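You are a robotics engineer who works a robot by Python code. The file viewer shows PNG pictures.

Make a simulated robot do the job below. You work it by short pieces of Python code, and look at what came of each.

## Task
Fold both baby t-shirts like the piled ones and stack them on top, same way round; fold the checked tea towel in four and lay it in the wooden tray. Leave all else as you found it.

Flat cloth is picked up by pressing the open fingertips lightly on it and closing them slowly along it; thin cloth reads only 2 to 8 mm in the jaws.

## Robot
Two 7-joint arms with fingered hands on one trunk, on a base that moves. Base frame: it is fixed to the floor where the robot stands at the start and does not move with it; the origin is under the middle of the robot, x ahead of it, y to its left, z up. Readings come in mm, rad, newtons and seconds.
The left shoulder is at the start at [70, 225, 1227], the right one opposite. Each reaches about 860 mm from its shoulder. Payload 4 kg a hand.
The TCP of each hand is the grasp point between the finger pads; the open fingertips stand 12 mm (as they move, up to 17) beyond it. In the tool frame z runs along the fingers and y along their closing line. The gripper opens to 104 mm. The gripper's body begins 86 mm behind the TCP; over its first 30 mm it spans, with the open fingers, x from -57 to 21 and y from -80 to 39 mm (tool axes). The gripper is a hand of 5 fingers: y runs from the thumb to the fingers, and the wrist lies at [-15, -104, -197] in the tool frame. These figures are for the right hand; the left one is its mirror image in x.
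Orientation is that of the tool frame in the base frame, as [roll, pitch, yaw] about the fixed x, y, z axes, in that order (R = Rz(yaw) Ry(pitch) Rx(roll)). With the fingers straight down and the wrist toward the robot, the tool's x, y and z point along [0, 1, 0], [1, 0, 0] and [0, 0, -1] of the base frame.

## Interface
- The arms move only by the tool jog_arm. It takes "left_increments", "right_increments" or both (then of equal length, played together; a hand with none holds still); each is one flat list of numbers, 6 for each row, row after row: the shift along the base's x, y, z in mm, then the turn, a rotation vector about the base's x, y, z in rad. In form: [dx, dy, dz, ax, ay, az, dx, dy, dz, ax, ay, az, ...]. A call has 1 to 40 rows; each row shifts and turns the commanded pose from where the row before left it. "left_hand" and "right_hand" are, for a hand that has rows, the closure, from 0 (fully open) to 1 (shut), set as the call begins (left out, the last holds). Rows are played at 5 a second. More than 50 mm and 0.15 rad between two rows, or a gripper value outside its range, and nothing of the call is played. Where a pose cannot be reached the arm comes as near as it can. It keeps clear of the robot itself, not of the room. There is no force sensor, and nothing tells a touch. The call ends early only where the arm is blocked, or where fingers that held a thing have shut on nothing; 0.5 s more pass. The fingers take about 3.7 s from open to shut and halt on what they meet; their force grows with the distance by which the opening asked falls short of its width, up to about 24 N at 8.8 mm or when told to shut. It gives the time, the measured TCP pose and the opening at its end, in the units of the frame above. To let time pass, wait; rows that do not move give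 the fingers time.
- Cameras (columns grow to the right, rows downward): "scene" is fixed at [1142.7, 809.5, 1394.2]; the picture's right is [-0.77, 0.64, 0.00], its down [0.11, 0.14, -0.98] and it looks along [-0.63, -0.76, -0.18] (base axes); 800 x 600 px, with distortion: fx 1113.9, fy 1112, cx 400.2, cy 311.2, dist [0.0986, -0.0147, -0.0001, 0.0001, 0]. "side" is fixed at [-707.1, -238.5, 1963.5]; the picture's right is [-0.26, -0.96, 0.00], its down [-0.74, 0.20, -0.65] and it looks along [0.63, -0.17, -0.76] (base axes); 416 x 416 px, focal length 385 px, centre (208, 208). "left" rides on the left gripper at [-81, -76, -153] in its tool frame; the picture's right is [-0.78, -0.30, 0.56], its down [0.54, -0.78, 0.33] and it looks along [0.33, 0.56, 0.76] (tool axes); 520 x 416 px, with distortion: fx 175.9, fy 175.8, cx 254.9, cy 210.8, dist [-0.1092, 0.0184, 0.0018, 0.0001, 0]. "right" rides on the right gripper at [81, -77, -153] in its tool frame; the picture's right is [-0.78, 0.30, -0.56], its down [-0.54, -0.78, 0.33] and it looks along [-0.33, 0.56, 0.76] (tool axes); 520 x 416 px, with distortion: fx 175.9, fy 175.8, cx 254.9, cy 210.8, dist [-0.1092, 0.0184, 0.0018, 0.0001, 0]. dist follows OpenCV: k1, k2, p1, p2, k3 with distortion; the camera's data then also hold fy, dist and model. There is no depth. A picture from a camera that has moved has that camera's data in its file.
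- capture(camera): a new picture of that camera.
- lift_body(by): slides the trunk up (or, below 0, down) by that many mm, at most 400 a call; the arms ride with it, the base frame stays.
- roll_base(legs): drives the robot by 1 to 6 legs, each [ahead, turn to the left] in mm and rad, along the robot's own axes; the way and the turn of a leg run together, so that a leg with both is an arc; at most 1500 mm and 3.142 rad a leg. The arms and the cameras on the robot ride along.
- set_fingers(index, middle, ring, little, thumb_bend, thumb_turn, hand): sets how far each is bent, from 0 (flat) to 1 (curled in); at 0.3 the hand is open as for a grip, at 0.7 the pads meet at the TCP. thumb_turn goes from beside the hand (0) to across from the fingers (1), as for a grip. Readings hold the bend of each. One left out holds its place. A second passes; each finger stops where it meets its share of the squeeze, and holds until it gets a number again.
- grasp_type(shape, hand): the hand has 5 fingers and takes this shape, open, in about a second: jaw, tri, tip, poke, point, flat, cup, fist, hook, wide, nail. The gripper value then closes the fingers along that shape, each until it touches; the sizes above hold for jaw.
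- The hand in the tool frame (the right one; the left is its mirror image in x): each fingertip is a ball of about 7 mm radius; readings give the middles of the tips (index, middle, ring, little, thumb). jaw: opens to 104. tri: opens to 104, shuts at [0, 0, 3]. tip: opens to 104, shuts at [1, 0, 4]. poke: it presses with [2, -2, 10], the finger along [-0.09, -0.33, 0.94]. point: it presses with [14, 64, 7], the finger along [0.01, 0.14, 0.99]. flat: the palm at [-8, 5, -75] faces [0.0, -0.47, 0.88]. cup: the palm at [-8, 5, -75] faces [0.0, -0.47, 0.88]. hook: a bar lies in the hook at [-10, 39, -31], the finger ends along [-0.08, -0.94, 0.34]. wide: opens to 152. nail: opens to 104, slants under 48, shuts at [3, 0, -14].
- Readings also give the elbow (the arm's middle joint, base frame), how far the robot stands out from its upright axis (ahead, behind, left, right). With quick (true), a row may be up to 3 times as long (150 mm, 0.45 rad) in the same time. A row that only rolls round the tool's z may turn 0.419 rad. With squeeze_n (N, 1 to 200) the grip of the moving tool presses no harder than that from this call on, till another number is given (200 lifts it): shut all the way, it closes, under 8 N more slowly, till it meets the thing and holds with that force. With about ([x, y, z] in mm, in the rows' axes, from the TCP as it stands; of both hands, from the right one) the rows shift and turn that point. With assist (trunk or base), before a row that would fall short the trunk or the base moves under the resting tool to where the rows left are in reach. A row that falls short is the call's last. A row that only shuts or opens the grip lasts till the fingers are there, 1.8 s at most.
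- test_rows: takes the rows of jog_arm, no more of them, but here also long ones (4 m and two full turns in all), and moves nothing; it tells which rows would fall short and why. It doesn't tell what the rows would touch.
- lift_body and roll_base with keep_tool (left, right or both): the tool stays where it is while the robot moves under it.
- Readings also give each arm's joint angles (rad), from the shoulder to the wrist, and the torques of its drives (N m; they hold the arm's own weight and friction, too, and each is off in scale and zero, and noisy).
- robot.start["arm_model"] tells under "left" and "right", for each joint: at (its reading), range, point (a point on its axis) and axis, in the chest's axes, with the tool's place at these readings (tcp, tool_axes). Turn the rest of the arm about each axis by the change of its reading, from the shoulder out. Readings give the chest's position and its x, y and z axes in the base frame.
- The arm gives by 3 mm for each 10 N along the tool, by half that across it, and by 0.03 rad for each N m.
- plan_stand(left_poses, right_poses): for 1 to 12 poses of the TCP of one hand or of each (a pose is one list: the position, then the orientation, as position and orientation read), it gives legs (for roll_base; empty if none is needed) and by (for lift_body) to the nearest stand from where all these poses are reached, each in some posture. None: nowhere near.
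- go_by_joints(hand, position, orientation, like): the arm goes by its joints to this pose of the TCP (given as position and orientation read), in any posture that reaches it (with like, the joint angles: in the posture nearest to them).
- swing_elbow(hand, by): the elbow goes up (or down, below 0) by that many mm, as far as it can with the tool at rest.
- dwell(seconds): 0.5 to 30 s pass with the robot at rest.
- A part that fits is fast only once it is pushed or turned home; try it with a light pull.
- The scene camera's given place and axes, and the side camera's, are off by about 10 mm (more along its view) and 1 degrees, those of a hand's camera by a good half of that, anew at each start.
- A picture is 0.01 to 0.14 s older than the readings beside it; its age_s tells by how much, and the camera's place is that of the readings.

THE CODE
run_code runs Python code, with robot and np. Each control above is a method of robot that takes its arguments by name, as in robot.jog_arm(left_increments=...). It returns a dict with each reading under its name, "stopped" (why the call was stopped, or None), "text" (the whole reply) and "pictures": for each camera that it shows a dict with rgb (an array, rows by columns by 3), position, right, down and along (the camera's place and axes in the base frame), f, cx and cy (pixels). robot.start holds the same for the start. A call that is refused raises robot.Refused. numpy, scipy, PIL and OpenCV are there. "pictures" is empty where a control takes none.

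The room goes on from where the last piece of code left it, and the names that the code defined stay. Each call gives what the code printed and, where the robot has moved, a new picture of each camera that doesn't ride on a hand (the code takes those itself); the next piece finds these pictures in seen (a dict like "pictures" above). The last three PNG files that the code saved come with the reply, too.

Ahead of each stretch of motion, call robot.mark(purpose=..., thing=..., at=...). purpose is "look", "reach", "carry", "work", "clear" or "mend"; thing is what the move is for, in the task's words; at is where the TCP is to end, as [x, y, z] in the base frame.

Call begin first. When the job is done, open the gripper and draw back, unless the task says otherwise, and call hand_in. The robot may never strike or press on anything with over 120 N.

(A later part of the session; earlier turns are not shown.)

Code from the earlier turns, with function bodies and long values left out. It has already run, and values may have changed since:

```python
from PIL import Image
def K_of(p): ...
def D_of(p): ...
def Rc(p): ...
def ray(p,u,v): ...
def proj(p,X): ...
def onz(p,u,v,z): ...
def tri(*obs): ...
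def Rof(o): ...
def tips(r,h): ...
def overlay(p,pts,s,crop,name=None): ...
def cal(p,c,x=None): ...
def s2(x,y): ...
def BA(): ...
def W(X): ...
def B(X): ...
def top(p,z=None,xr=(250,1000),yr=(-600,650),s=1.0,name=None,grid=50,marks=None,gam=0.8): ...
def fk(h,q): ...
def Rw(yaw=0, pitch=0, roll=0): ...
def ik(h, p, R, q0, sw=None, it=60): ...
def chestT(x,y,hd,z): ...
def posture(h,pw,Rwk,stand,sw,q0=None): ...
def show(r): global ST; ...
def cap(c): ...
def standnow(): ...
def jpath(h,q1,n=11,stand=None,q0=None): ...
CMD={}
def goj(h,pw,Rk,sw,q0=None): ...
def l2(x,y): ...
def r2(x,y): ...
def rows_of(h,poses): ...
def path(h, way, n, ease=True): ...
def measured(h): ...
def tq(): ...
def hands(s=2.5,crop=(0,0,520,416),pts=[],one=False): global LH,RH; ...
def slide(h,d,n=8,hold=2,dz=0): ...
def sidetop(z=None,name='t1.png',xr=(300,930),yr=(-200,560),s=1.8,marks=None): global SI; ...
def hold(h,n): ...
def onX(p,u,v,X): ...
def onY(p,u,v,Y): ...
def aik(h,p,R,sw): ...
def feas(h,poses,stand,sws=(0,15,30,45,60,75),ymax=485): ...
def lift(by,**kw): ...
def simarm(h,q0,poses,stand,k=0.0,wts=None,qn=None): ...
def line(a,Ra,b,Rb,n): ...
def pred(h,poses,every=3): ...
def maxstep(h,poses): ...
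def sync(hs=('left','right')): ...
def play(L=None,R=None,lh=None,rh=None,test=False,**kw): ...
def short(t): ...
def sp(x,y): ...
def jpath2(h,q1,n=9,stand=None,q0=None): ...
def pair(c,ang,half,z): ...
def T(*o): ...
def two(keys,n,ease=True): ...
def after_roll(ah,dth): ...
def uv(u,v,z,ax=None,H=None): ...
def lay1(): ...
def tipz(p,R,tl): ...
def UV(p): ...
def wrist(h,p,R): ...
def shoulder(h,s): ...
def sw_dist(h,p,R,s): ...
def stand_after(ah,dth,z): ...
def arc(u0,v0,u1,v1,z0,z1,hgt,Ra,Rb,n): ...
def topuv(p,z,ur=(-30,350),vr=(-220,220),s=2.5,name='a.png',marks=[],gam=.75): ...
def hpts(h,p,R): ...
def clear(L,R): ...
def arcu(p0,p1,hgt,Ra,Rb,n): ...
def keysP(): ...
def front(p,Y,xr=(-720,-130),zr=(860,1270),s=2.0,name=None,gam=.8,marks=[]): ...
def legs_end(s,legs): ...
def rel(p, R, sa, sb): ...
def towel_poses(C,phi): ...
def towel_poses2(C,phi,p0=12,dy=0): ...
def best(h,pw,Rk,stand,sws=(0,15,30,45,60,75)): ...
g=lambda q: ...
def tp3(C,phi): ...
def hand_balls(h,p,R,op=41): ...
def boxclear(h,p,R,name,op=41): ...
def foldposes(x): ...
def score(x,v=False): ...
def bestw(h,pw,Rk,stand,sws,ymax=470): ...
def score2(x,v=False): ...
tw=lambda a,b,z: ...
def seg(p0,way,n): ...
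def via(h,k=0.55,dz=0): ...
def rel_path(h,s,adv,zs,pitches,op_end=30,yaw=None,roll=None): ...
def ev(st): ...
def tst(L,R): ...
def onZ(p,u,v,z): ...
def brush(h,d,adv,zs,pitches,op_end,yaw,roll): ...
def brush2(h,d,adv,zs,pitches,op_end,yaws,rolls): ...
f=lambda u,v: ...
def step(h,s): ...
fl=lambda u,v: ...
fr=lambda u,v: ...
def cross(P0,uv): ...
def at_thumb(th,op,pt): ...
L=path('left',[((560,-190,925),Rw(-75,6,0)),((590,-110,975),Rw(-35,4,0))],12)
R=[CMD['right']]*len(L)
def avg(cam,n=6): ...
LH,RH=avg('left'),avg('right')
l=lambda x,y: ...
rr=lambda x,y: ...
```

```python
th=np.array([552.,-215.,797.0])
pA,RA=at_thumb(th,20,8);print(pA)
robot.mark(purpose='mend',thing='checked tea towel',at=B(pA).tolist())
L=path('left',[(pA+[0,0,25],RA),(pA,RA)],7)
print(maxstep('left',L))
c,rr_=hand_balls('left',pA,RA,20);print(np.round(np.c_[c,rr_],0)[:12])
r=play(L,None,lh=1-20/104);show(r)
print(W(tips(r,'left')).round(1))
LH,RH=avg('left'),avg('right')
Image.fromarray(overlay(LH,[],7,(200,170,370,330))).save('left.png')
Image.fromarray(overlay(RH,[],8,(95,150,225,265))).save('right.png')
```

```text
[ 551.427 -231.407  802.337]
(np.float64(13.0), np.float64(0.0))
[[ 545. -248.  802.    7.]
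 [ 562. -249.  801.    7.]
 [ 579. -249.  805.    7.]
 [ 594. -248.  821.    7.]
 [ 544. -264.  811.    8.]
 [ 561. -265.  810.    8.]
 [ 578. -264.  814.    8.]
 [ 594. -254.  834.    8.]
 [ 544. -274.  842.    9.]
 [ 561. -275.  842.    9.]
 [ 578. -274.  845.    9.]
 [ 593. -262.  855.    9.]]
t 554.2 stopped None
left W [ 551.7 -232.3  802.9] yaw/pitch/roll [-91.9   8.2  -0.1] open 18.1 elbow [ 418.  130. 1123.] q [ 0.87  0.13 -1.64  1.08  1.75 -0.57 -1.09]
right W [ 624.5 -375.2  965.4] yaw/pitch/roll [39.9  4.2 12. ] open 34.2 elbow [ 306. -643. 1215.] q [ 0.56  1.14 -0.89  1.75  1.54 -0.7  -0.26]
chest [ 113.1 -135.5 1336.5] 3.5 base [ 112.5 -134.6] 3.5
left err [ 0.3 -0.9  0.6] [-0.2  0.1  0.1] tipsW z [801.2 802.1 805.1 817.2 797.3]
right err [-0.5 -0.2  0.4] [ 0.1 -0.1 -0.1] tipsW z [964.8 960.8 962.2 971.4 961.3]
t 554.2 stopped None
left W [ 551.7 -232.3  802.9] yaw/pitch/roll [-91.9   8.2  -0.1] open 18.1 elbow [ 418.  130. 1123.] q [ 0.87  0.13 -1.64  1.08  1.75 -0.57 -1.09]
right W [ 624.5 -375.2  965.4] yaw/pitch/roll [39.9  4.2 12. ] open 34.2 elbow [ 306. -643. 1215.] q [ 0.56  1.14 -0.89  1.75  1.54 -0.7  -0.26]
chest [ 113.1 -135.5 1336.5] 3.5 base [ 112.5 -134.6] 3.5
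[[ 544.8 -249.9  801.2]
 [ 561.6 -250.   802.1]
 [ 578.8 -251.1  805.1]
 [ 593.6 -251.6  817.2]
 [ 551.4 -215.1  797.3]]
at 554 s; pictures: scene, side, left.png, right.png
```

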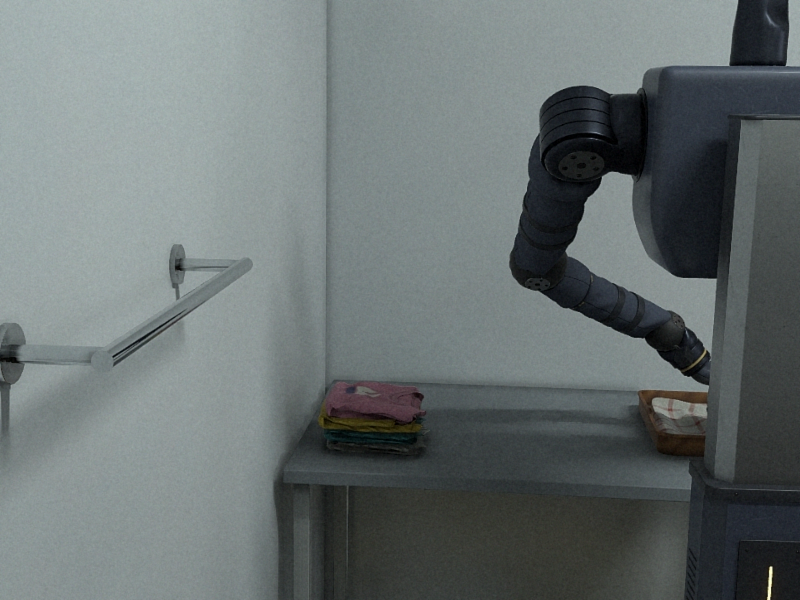

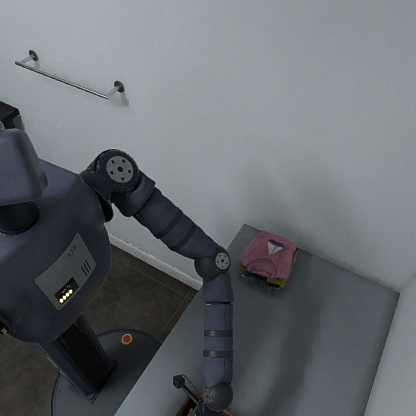

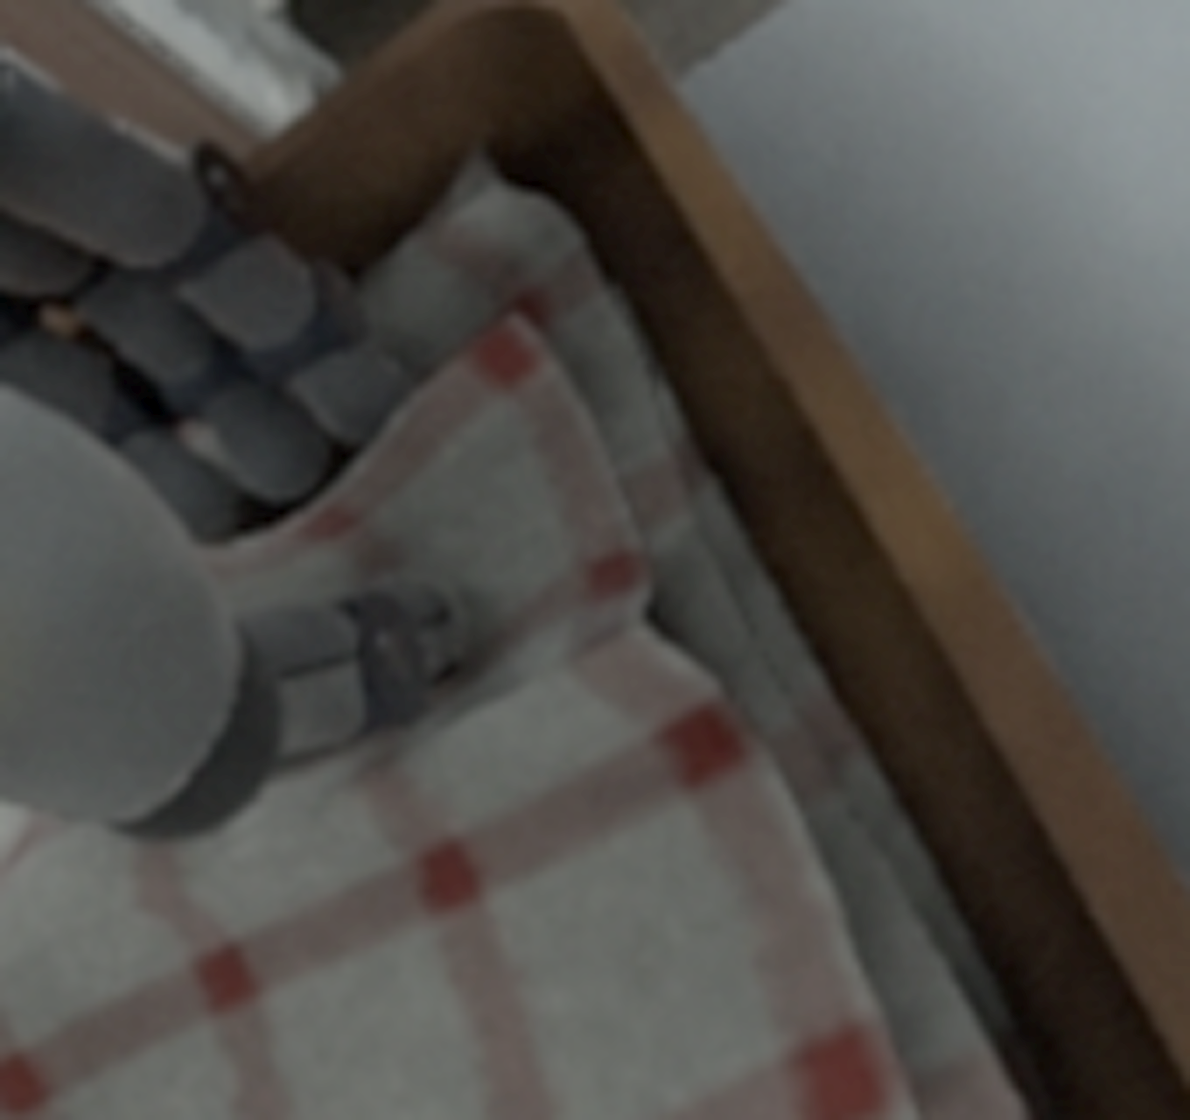

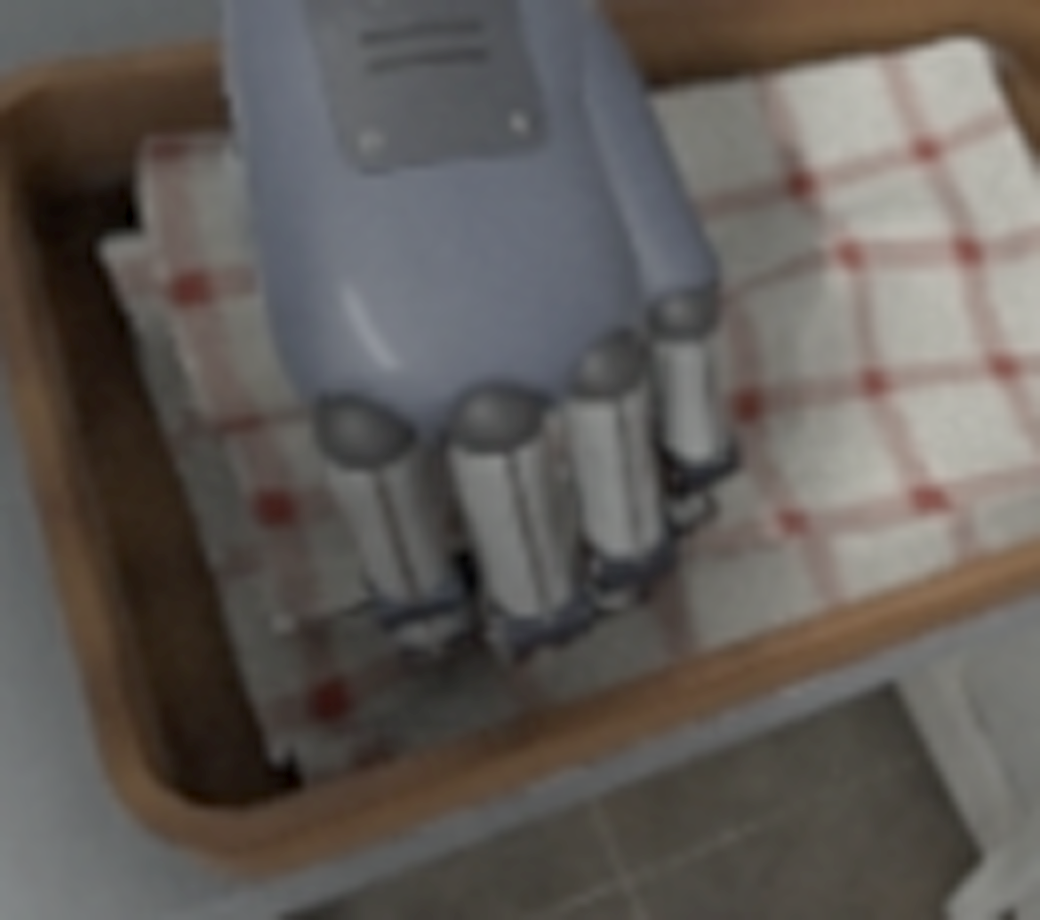

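```python
L=[at_thumb(th+[0,0,0.3],o,8) for o in (15,10,5,1,1,1)]
r=play(L,None,lh=1.0);show(r)
print(W(tips(r,'left')).round(1))
LH,RH=avg('left'),avg('right')
Image.fromarray(overlay(LH,[],7,(200,170,370,330))).save('left.png')
Image.fromarray(overlay(RH,[],8,(95,150,225,265))).save('right.png')
```

```text
t 556.0 stopped None
left W [ 551.7 -222.7  802. ] yaw/pitch/roll [-92.    8.1   0.1] open 0.0 elbow [ 417.  139. 1122.] q [ 0.87  0.15 -1.63  1.1   1.75 -0.57 -1.1 ]
right W [ 624.5 -375.2  965.3] yaw/pitch/roll [39.9  4.2 12. ] open 34.2 elbow [ 306. -643. 1215.] q [ 0.56  1.14 -0.89  1.75  1.54 -0.7  -0.26]
chest [ 113.1 -135.4 1336.4] 3.5 base [ 112.5 -134.6] 3.5
left err [-0.1 -0.7  0.7] [-0.1 -0.1 -0. ] tipsW z [798.8 799.8 800.6 813.8 799.1]
right err [-0.5 -0.2  0.3] [ 0.1 -0.1 -0.1] tipsW z [964.7 960.7 962.1 971.3 961.2]
t 556.0 stopped None
left W [ 551.7 -222.7  802. ] yaw/pitch/roll [-92.    8.1   0.1] open 0.0 elbow [ 417.  139. 1122.] q [ 0.87  0.15 -1.63  1.1   1.75 -0.57 -1.1 ]
right W [ 624.5 -375.2  965.3] yaw/pitch/roll [39.9  4.2 12. ] open 34.2 elbow [ 306. -643. 1215.] q [ 0.56  1.14 -0.89  1.75  1.54 -0.7  -0.26]
chest [ 113.1 -135.4 1336.4] 3.5 base [ 112.5 -134.6] 3.5
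[[ 545.4 -226.8  798.8]
 [ 562.5 -227.3  799.8]
 [ 579.4 -223.1  800.6]
 [ 594.1 -223.2  813.8]
 [ 552.1 -217.5  799.1]]
at 556 s; pictures: scene, side, left.png, right.png
```

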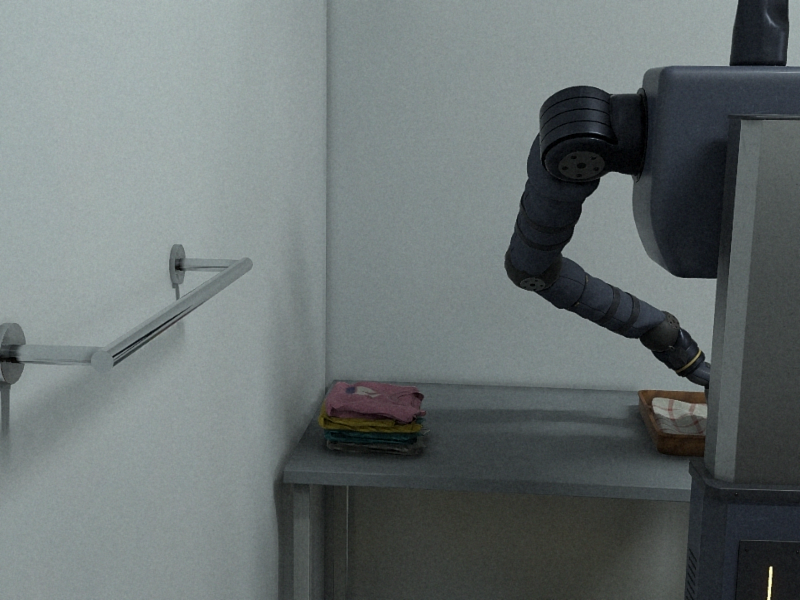

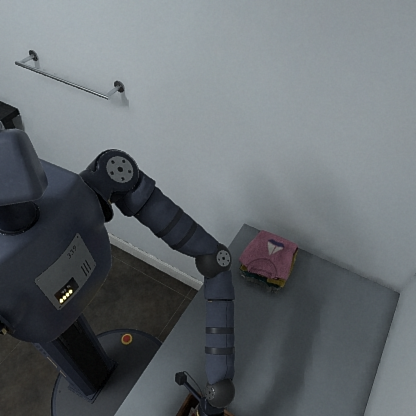

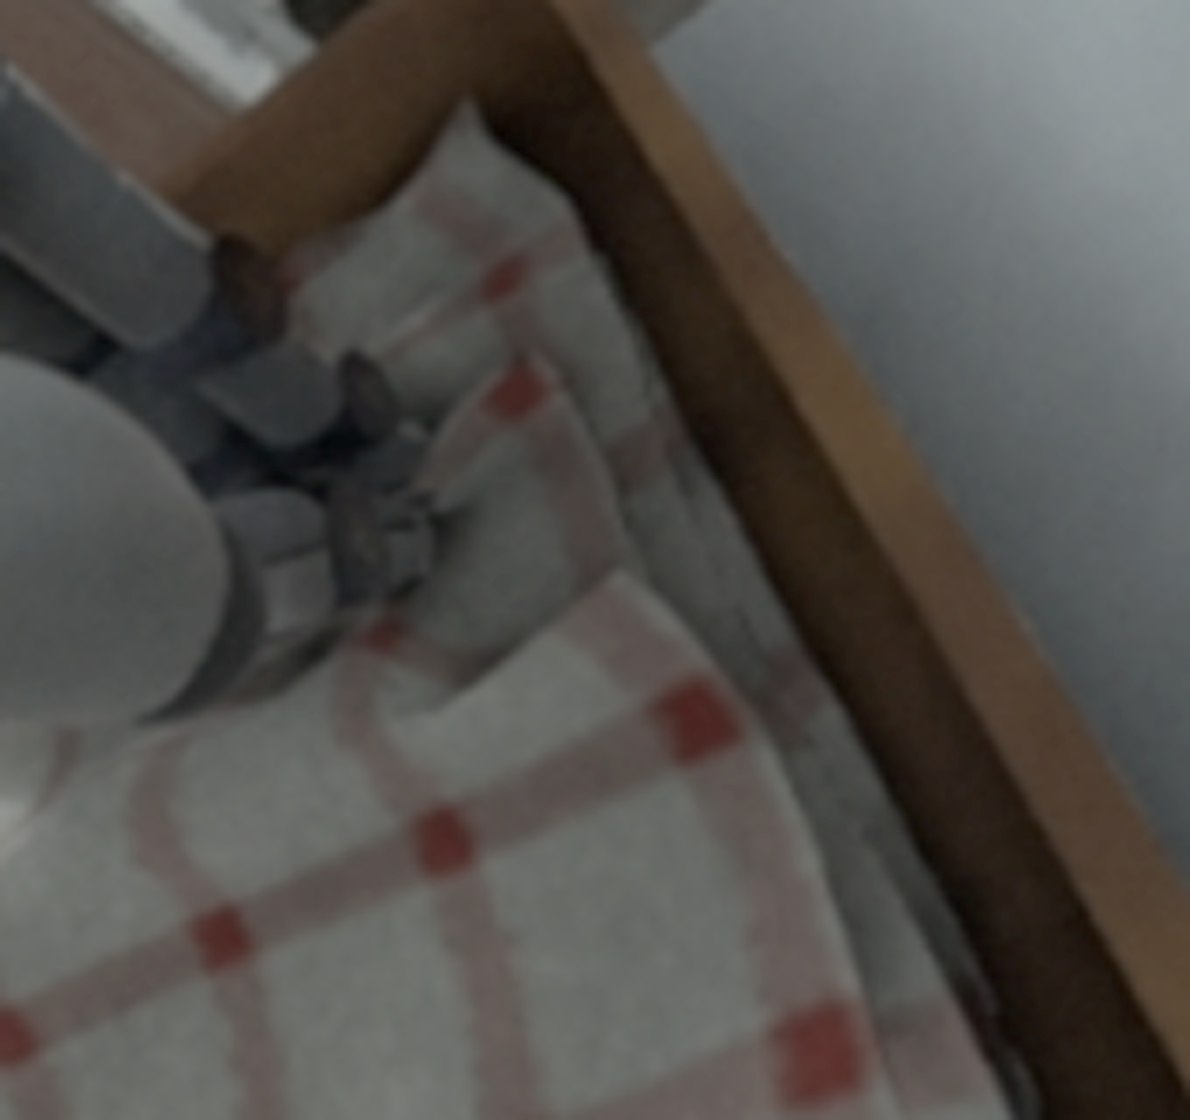

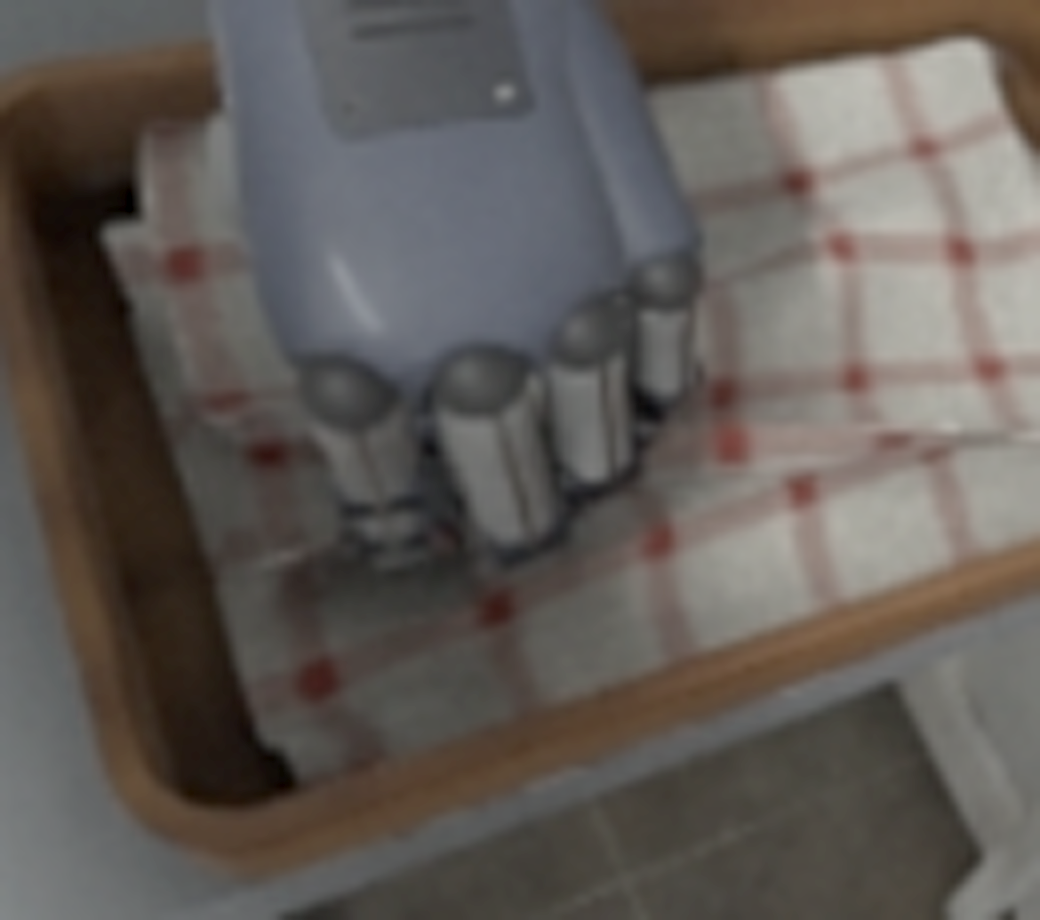

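```python
pB=np.array([548.,-251.,814.]);RB=Rw(-92,26,0)
def wallclr(p,R,op):
    c,r_=hand_balls('left',p,R,op)
    dy=np.maximum(c[:,1]+279,0);dz=np.maximum(c[:,2]-823,0)
    return round(float((np.hypot(dy,dz)-r_).min()),1)
L=path('left',[((550,-233,809),Rw(-92,15,0)),(pB,RB)],8)
print([wallclr(p,R,0) for p,R in L],wallclr(pB,RB,12),wallclr(pB+[0,3,4],RB,12))
print(np.round(np.c_[hand_balls('left',pB,RB,0)],0)[14:])
R=[CMD['right']]*len(L)
print(maxstep('left',L),tst(L,R),clear(L,R))
print(pred('left',L,2))
```

```text
[16.7, 17.2, 13.5, 9.6, 5.6, 2.5, 0.3, -0.7] -0.6 4.0
[[ 548. -246.  808.    7.]
 [ 549. -230.  819.    9.]
 [ 550. -203.  847.   11.]
 [ 550. -185.  881.   14.]
 [ 566. -163.  893.   25.]
 [ 472. -112.  918.   20.]]
(np.float64(4.9), np.float64(0.048)) every row is in reach
 [131. 130. 126. 123. 120. 118. 116. 115.]
    left 1 [ 551. -228.  806.] E [ 409.  141. 1114.] [ 0.83  0.16 -1.57  1.09  1.81 -0.58 -1.2 ]
    left 3 [ 550. -236.  810.] E [ 396.  141. 1101.] [ 0.77  0.16 -1.48  1.07  1.9  -0.61 -1.36]
    left 5 [ 549. -245.  813.] E [ 382.  136. 1088.] [ 0.7   0.15 -1.38  1.03  1.98 -0.65 -1.53]
    left 7 [ 548. -251.  814.] E [ 374.  130. 1079.] [ 0.66  0.13 -1.32  0.98  2.04 -0.69 -1.64]
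None
at 556 s; pictures: scene, side
```

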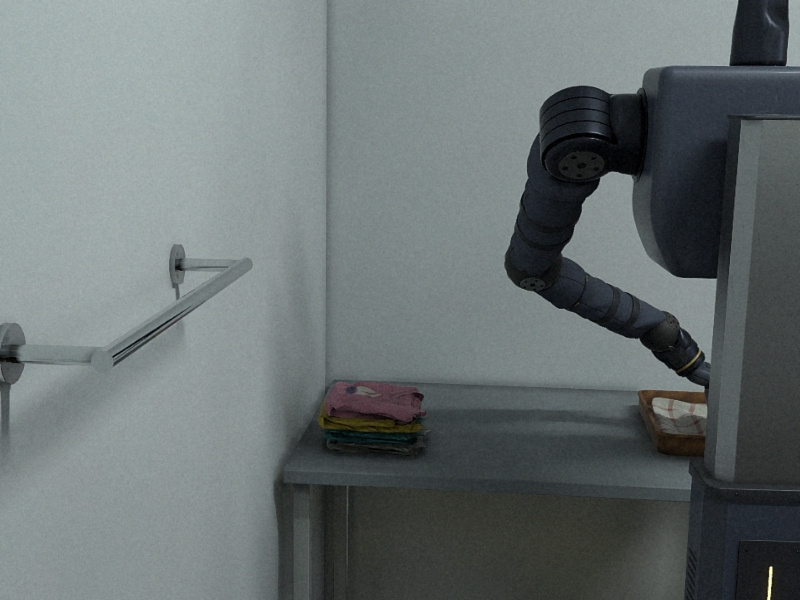

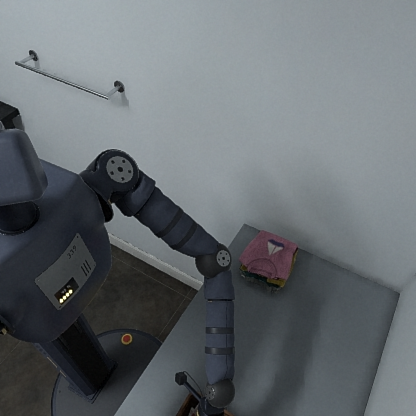

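```python
pB=np.array([548.,-250.,820.]);RB=Rw(-92,26,0)
L=path('left',[((550,-233,812),Rw(-92,15,0)),(pB,RB)],8)
print([wallclr(p,R,0) for p,R in L],wallclr(pB,RB,12))
r=play(L,None);show(r)
LH,RH=avg('left'),avg('right')
Image.fromarray(overlay(LH,[],5,(160,170,400,415))).save('left.png')
Image.fromarray(overlay(RH,[],7,(85,140,265,265))).save('right.png')
top(LH,795,(460,800),(-310,-60),3,'t.png');
```

```text
[17.3, 17.1, 13.5, 9.8, 6.9, 5.4, 4.9, 4.9] 5.5
t 558.3 stopped None
left W [ 548.2 -250.6  819.9] yaw/pitch/roll [-92.   25.9   0. ] open 0.0 elbow [ 374.  133. 1080.] q [ 0.66  0.14 -1.31  1.01  2.01 -0.69 -1.6 ]
right W [ 624.5 -375.3  965.3] yaw/pitch/roll [39.9  4.2 12. ] open 34.2 elbow [ 306. -643. 1215.] q [ 0.56  1.14 -0.89  1.75  1.54 -0.7  -0.26]
chest [ 113.1 -135.6 1336.4] 3.5 base [ 112.5 -134.6] 3.5
left err [ 0.2 -0.6 -0.1] [ 0.1 -0.  -0. ] tipsW z [817.  818.9 818.3 830.7 815.9]
right err [-0.5 -0.3  0.3] [ 0.1 -0.1 -0.1] tipsW z [964.7 960.7 962.1 971.3 961.2]
t 558.3 stopped None
left W [ 548.2 -250.6  819.9] yaw/pitch/roll [-92.   25.9   0. ] open 0.0 elbow [ 374.  133. 1080.] q [ 0.66  0.14 -1.31  1.01  2.01 -0.69 -1.6 ]
right W [ 624.5 -375.3  965.3] yaw/pitch/roll [39.9  4.2 12. ] open 34.2 elbow [ 306. -643. 1215.] q [ 0.56  1.14 -0.89  1.75  1.54 -0.7  -0.26]
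chest [ 113.1 -135.6 1336.4] 3.5 base [ 112.5 -134.6] 3.5
at 558 s; pictures: scene, side, left.png, right.png, t.png
```

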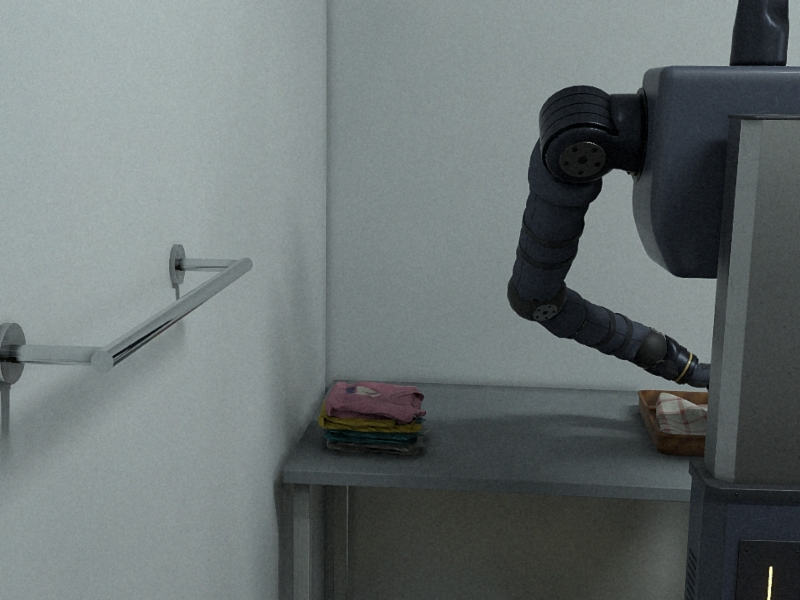

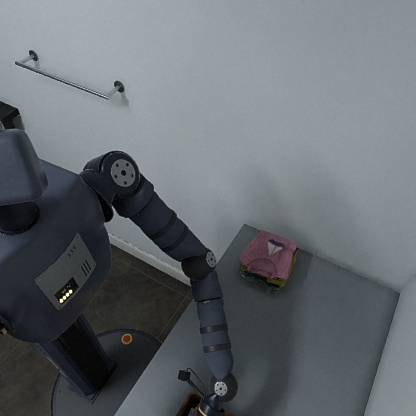

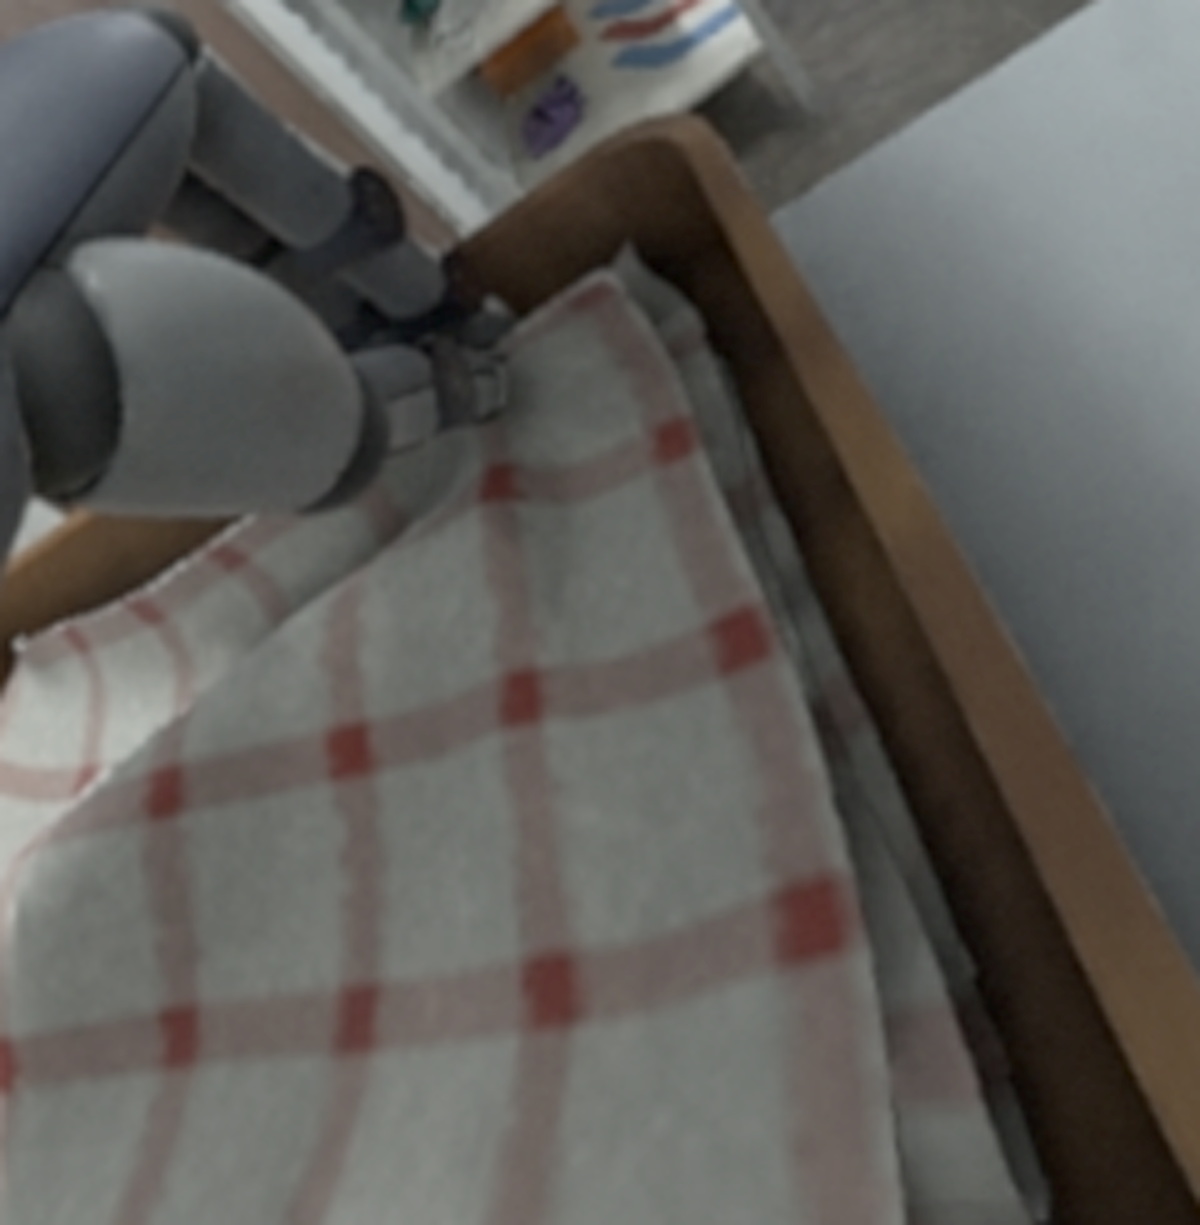

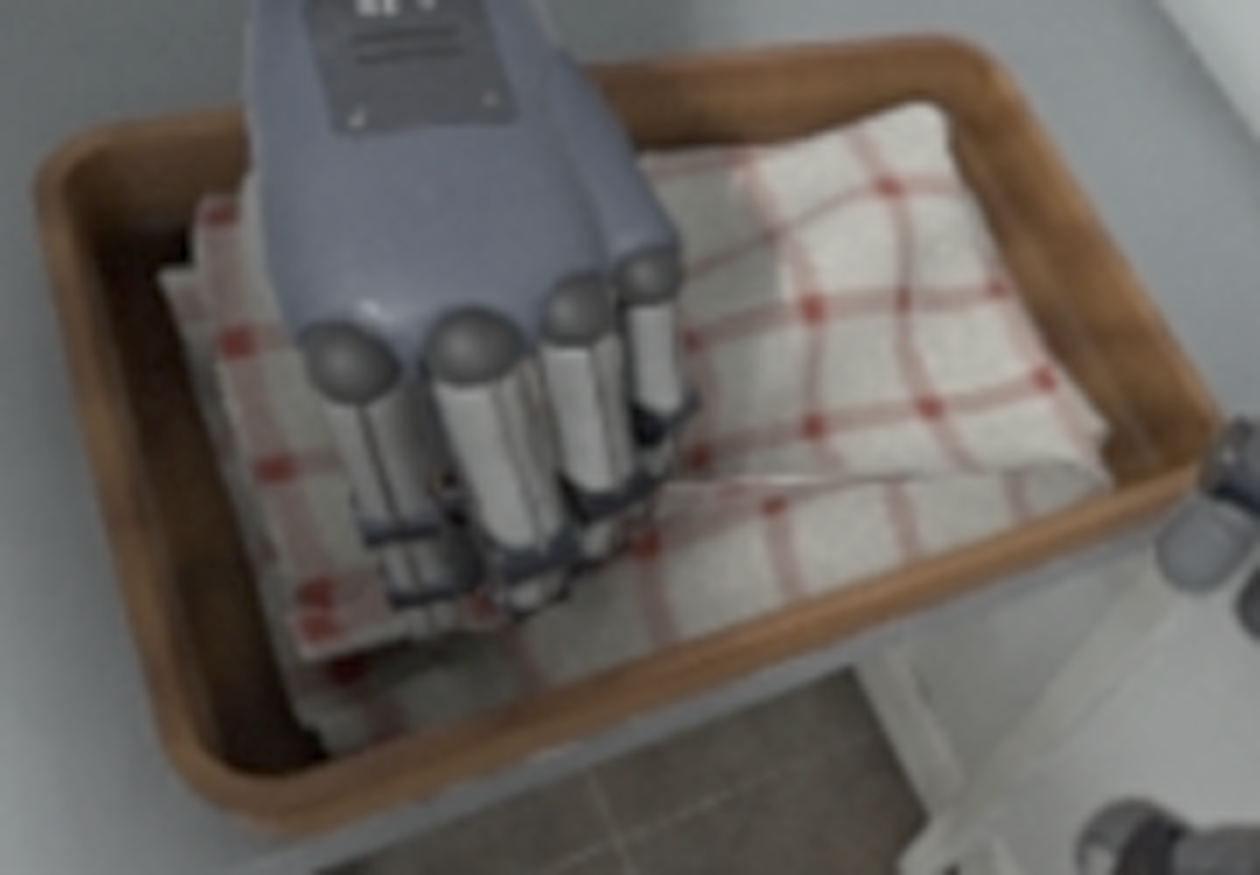

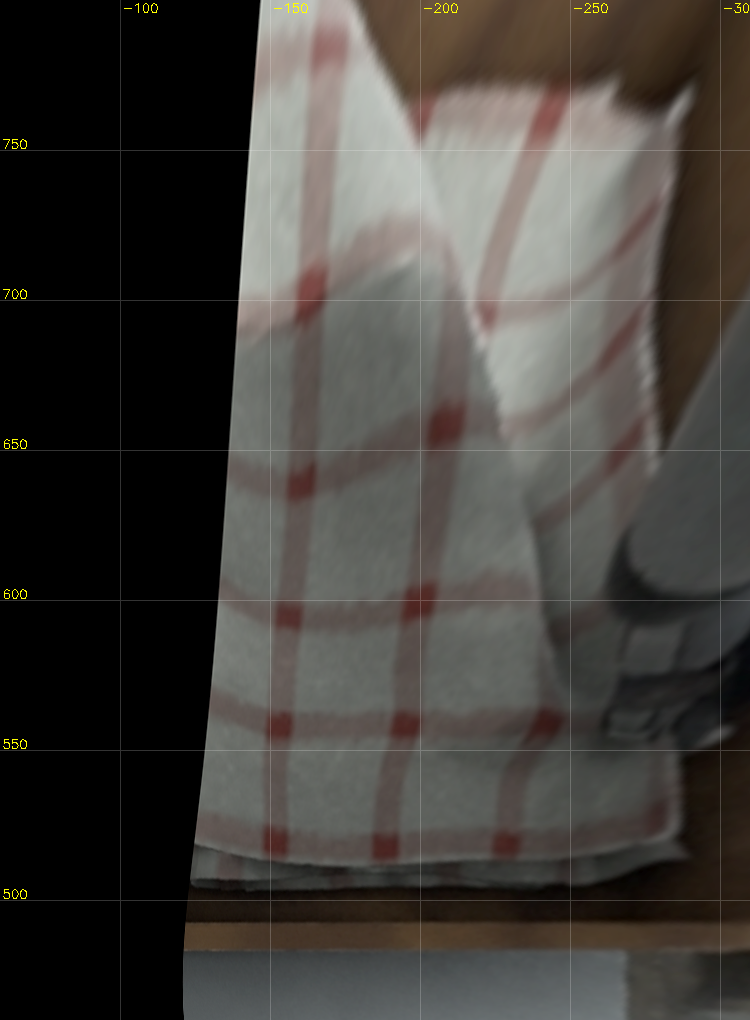

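```python
p0,R0=CMD['left']
robot.mark(purpose='clear',thing='checked tea towel',at=B(p0+[4,14,65]).tolist())
L=[(p0+[0,0,1],R0),(p0+[0,0,2],R0),(p0+[0,0,3],R0),(p0+[0,0,5],R0)]+seg((p0+[0,0,5],R0),[(p0+[1,2,25],R0),(p0+[4,14,65],Rw(-92,14,0))],6)
print([wallclr(p,R,16) for p,R in L],maxstep('left',L))
r=play(L,None,lh=0.84);show(r)
LH,RH=avg('left'),avg('right')
Image.fromarray(overlay(LH,[],6,(180,195,380,410))).save('left.png')
Image.fromarray(overlay(RH,[],7,(85,140,265,265))).save('right.png')
Image.fromarray(np.hstack([top(LH,794,(460,800),(-310,-60),3),top(RH,794,(460,800),(-310,-60),3)])).save('t.png')
```

```text
[6.4, 6.5, 6.7, 7.3, 14.1, 25.5, 37.3, 48.2, 56.0, 60.4] (np.float64(13.2), np.float64(0.056))
t 560.7 stopped None
left W [ 552.8 -236.   884.6] yaw/pitch/roll [-91.8  13.8   0. ] open 17.6 elbow [ 434.  171. 1155.] q [ 0.98  0.24 -1.64  1.34  1.76 -0.55 -0.95]
right W [ 624.6 -375.2  965.3] yaw/pitch/roll [39.9  4.2 12. ] open 34.2 elbow [ 306. -643. 1215.] q [ 0.56  1.14 -0.89  1.75  1.54 -0.7  -0.26]
chest [ 113.3 -135.6 1336.3] 3.5 base [ 112.5 -134.6] 3.5
left err [ 0.8  0.  -0.4] [ 0.2 -0.   0.2] tipsW z [884.9 884.4 888.8 900.8 877.9]
right err [-0.4 -0.2  0.3] [ 0.1 -0.1 -0.1] tipsW z [964.7 960.7 962.1 971.3 961.2]
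t 560.7 stopped None
left W [ 552.8 -236.   884.6] yaw/pitch/roll [-91.8  13.8   0. ] open 17.6 elbow [ 434.  171. 1155.] q [ 0.98  0.24 -1.64  1.34  1.76 -0.55 -0.95]
right W [ 624.6 -375.2  965.3] yaw/pitch/roll [39.9  4.2 12. ] open 34.2 elbow [ 306. -643. 1215.] q [ 0.56  1.14 -0.89  1.75  1.54 -0.7  -0.26]
chest [ 113.3 -135.6 1336.3] 3.5 base [ 112.5 -134.6] 3.5
at 561 s; pictures: scene, side, left.png, right.png, t.png
```

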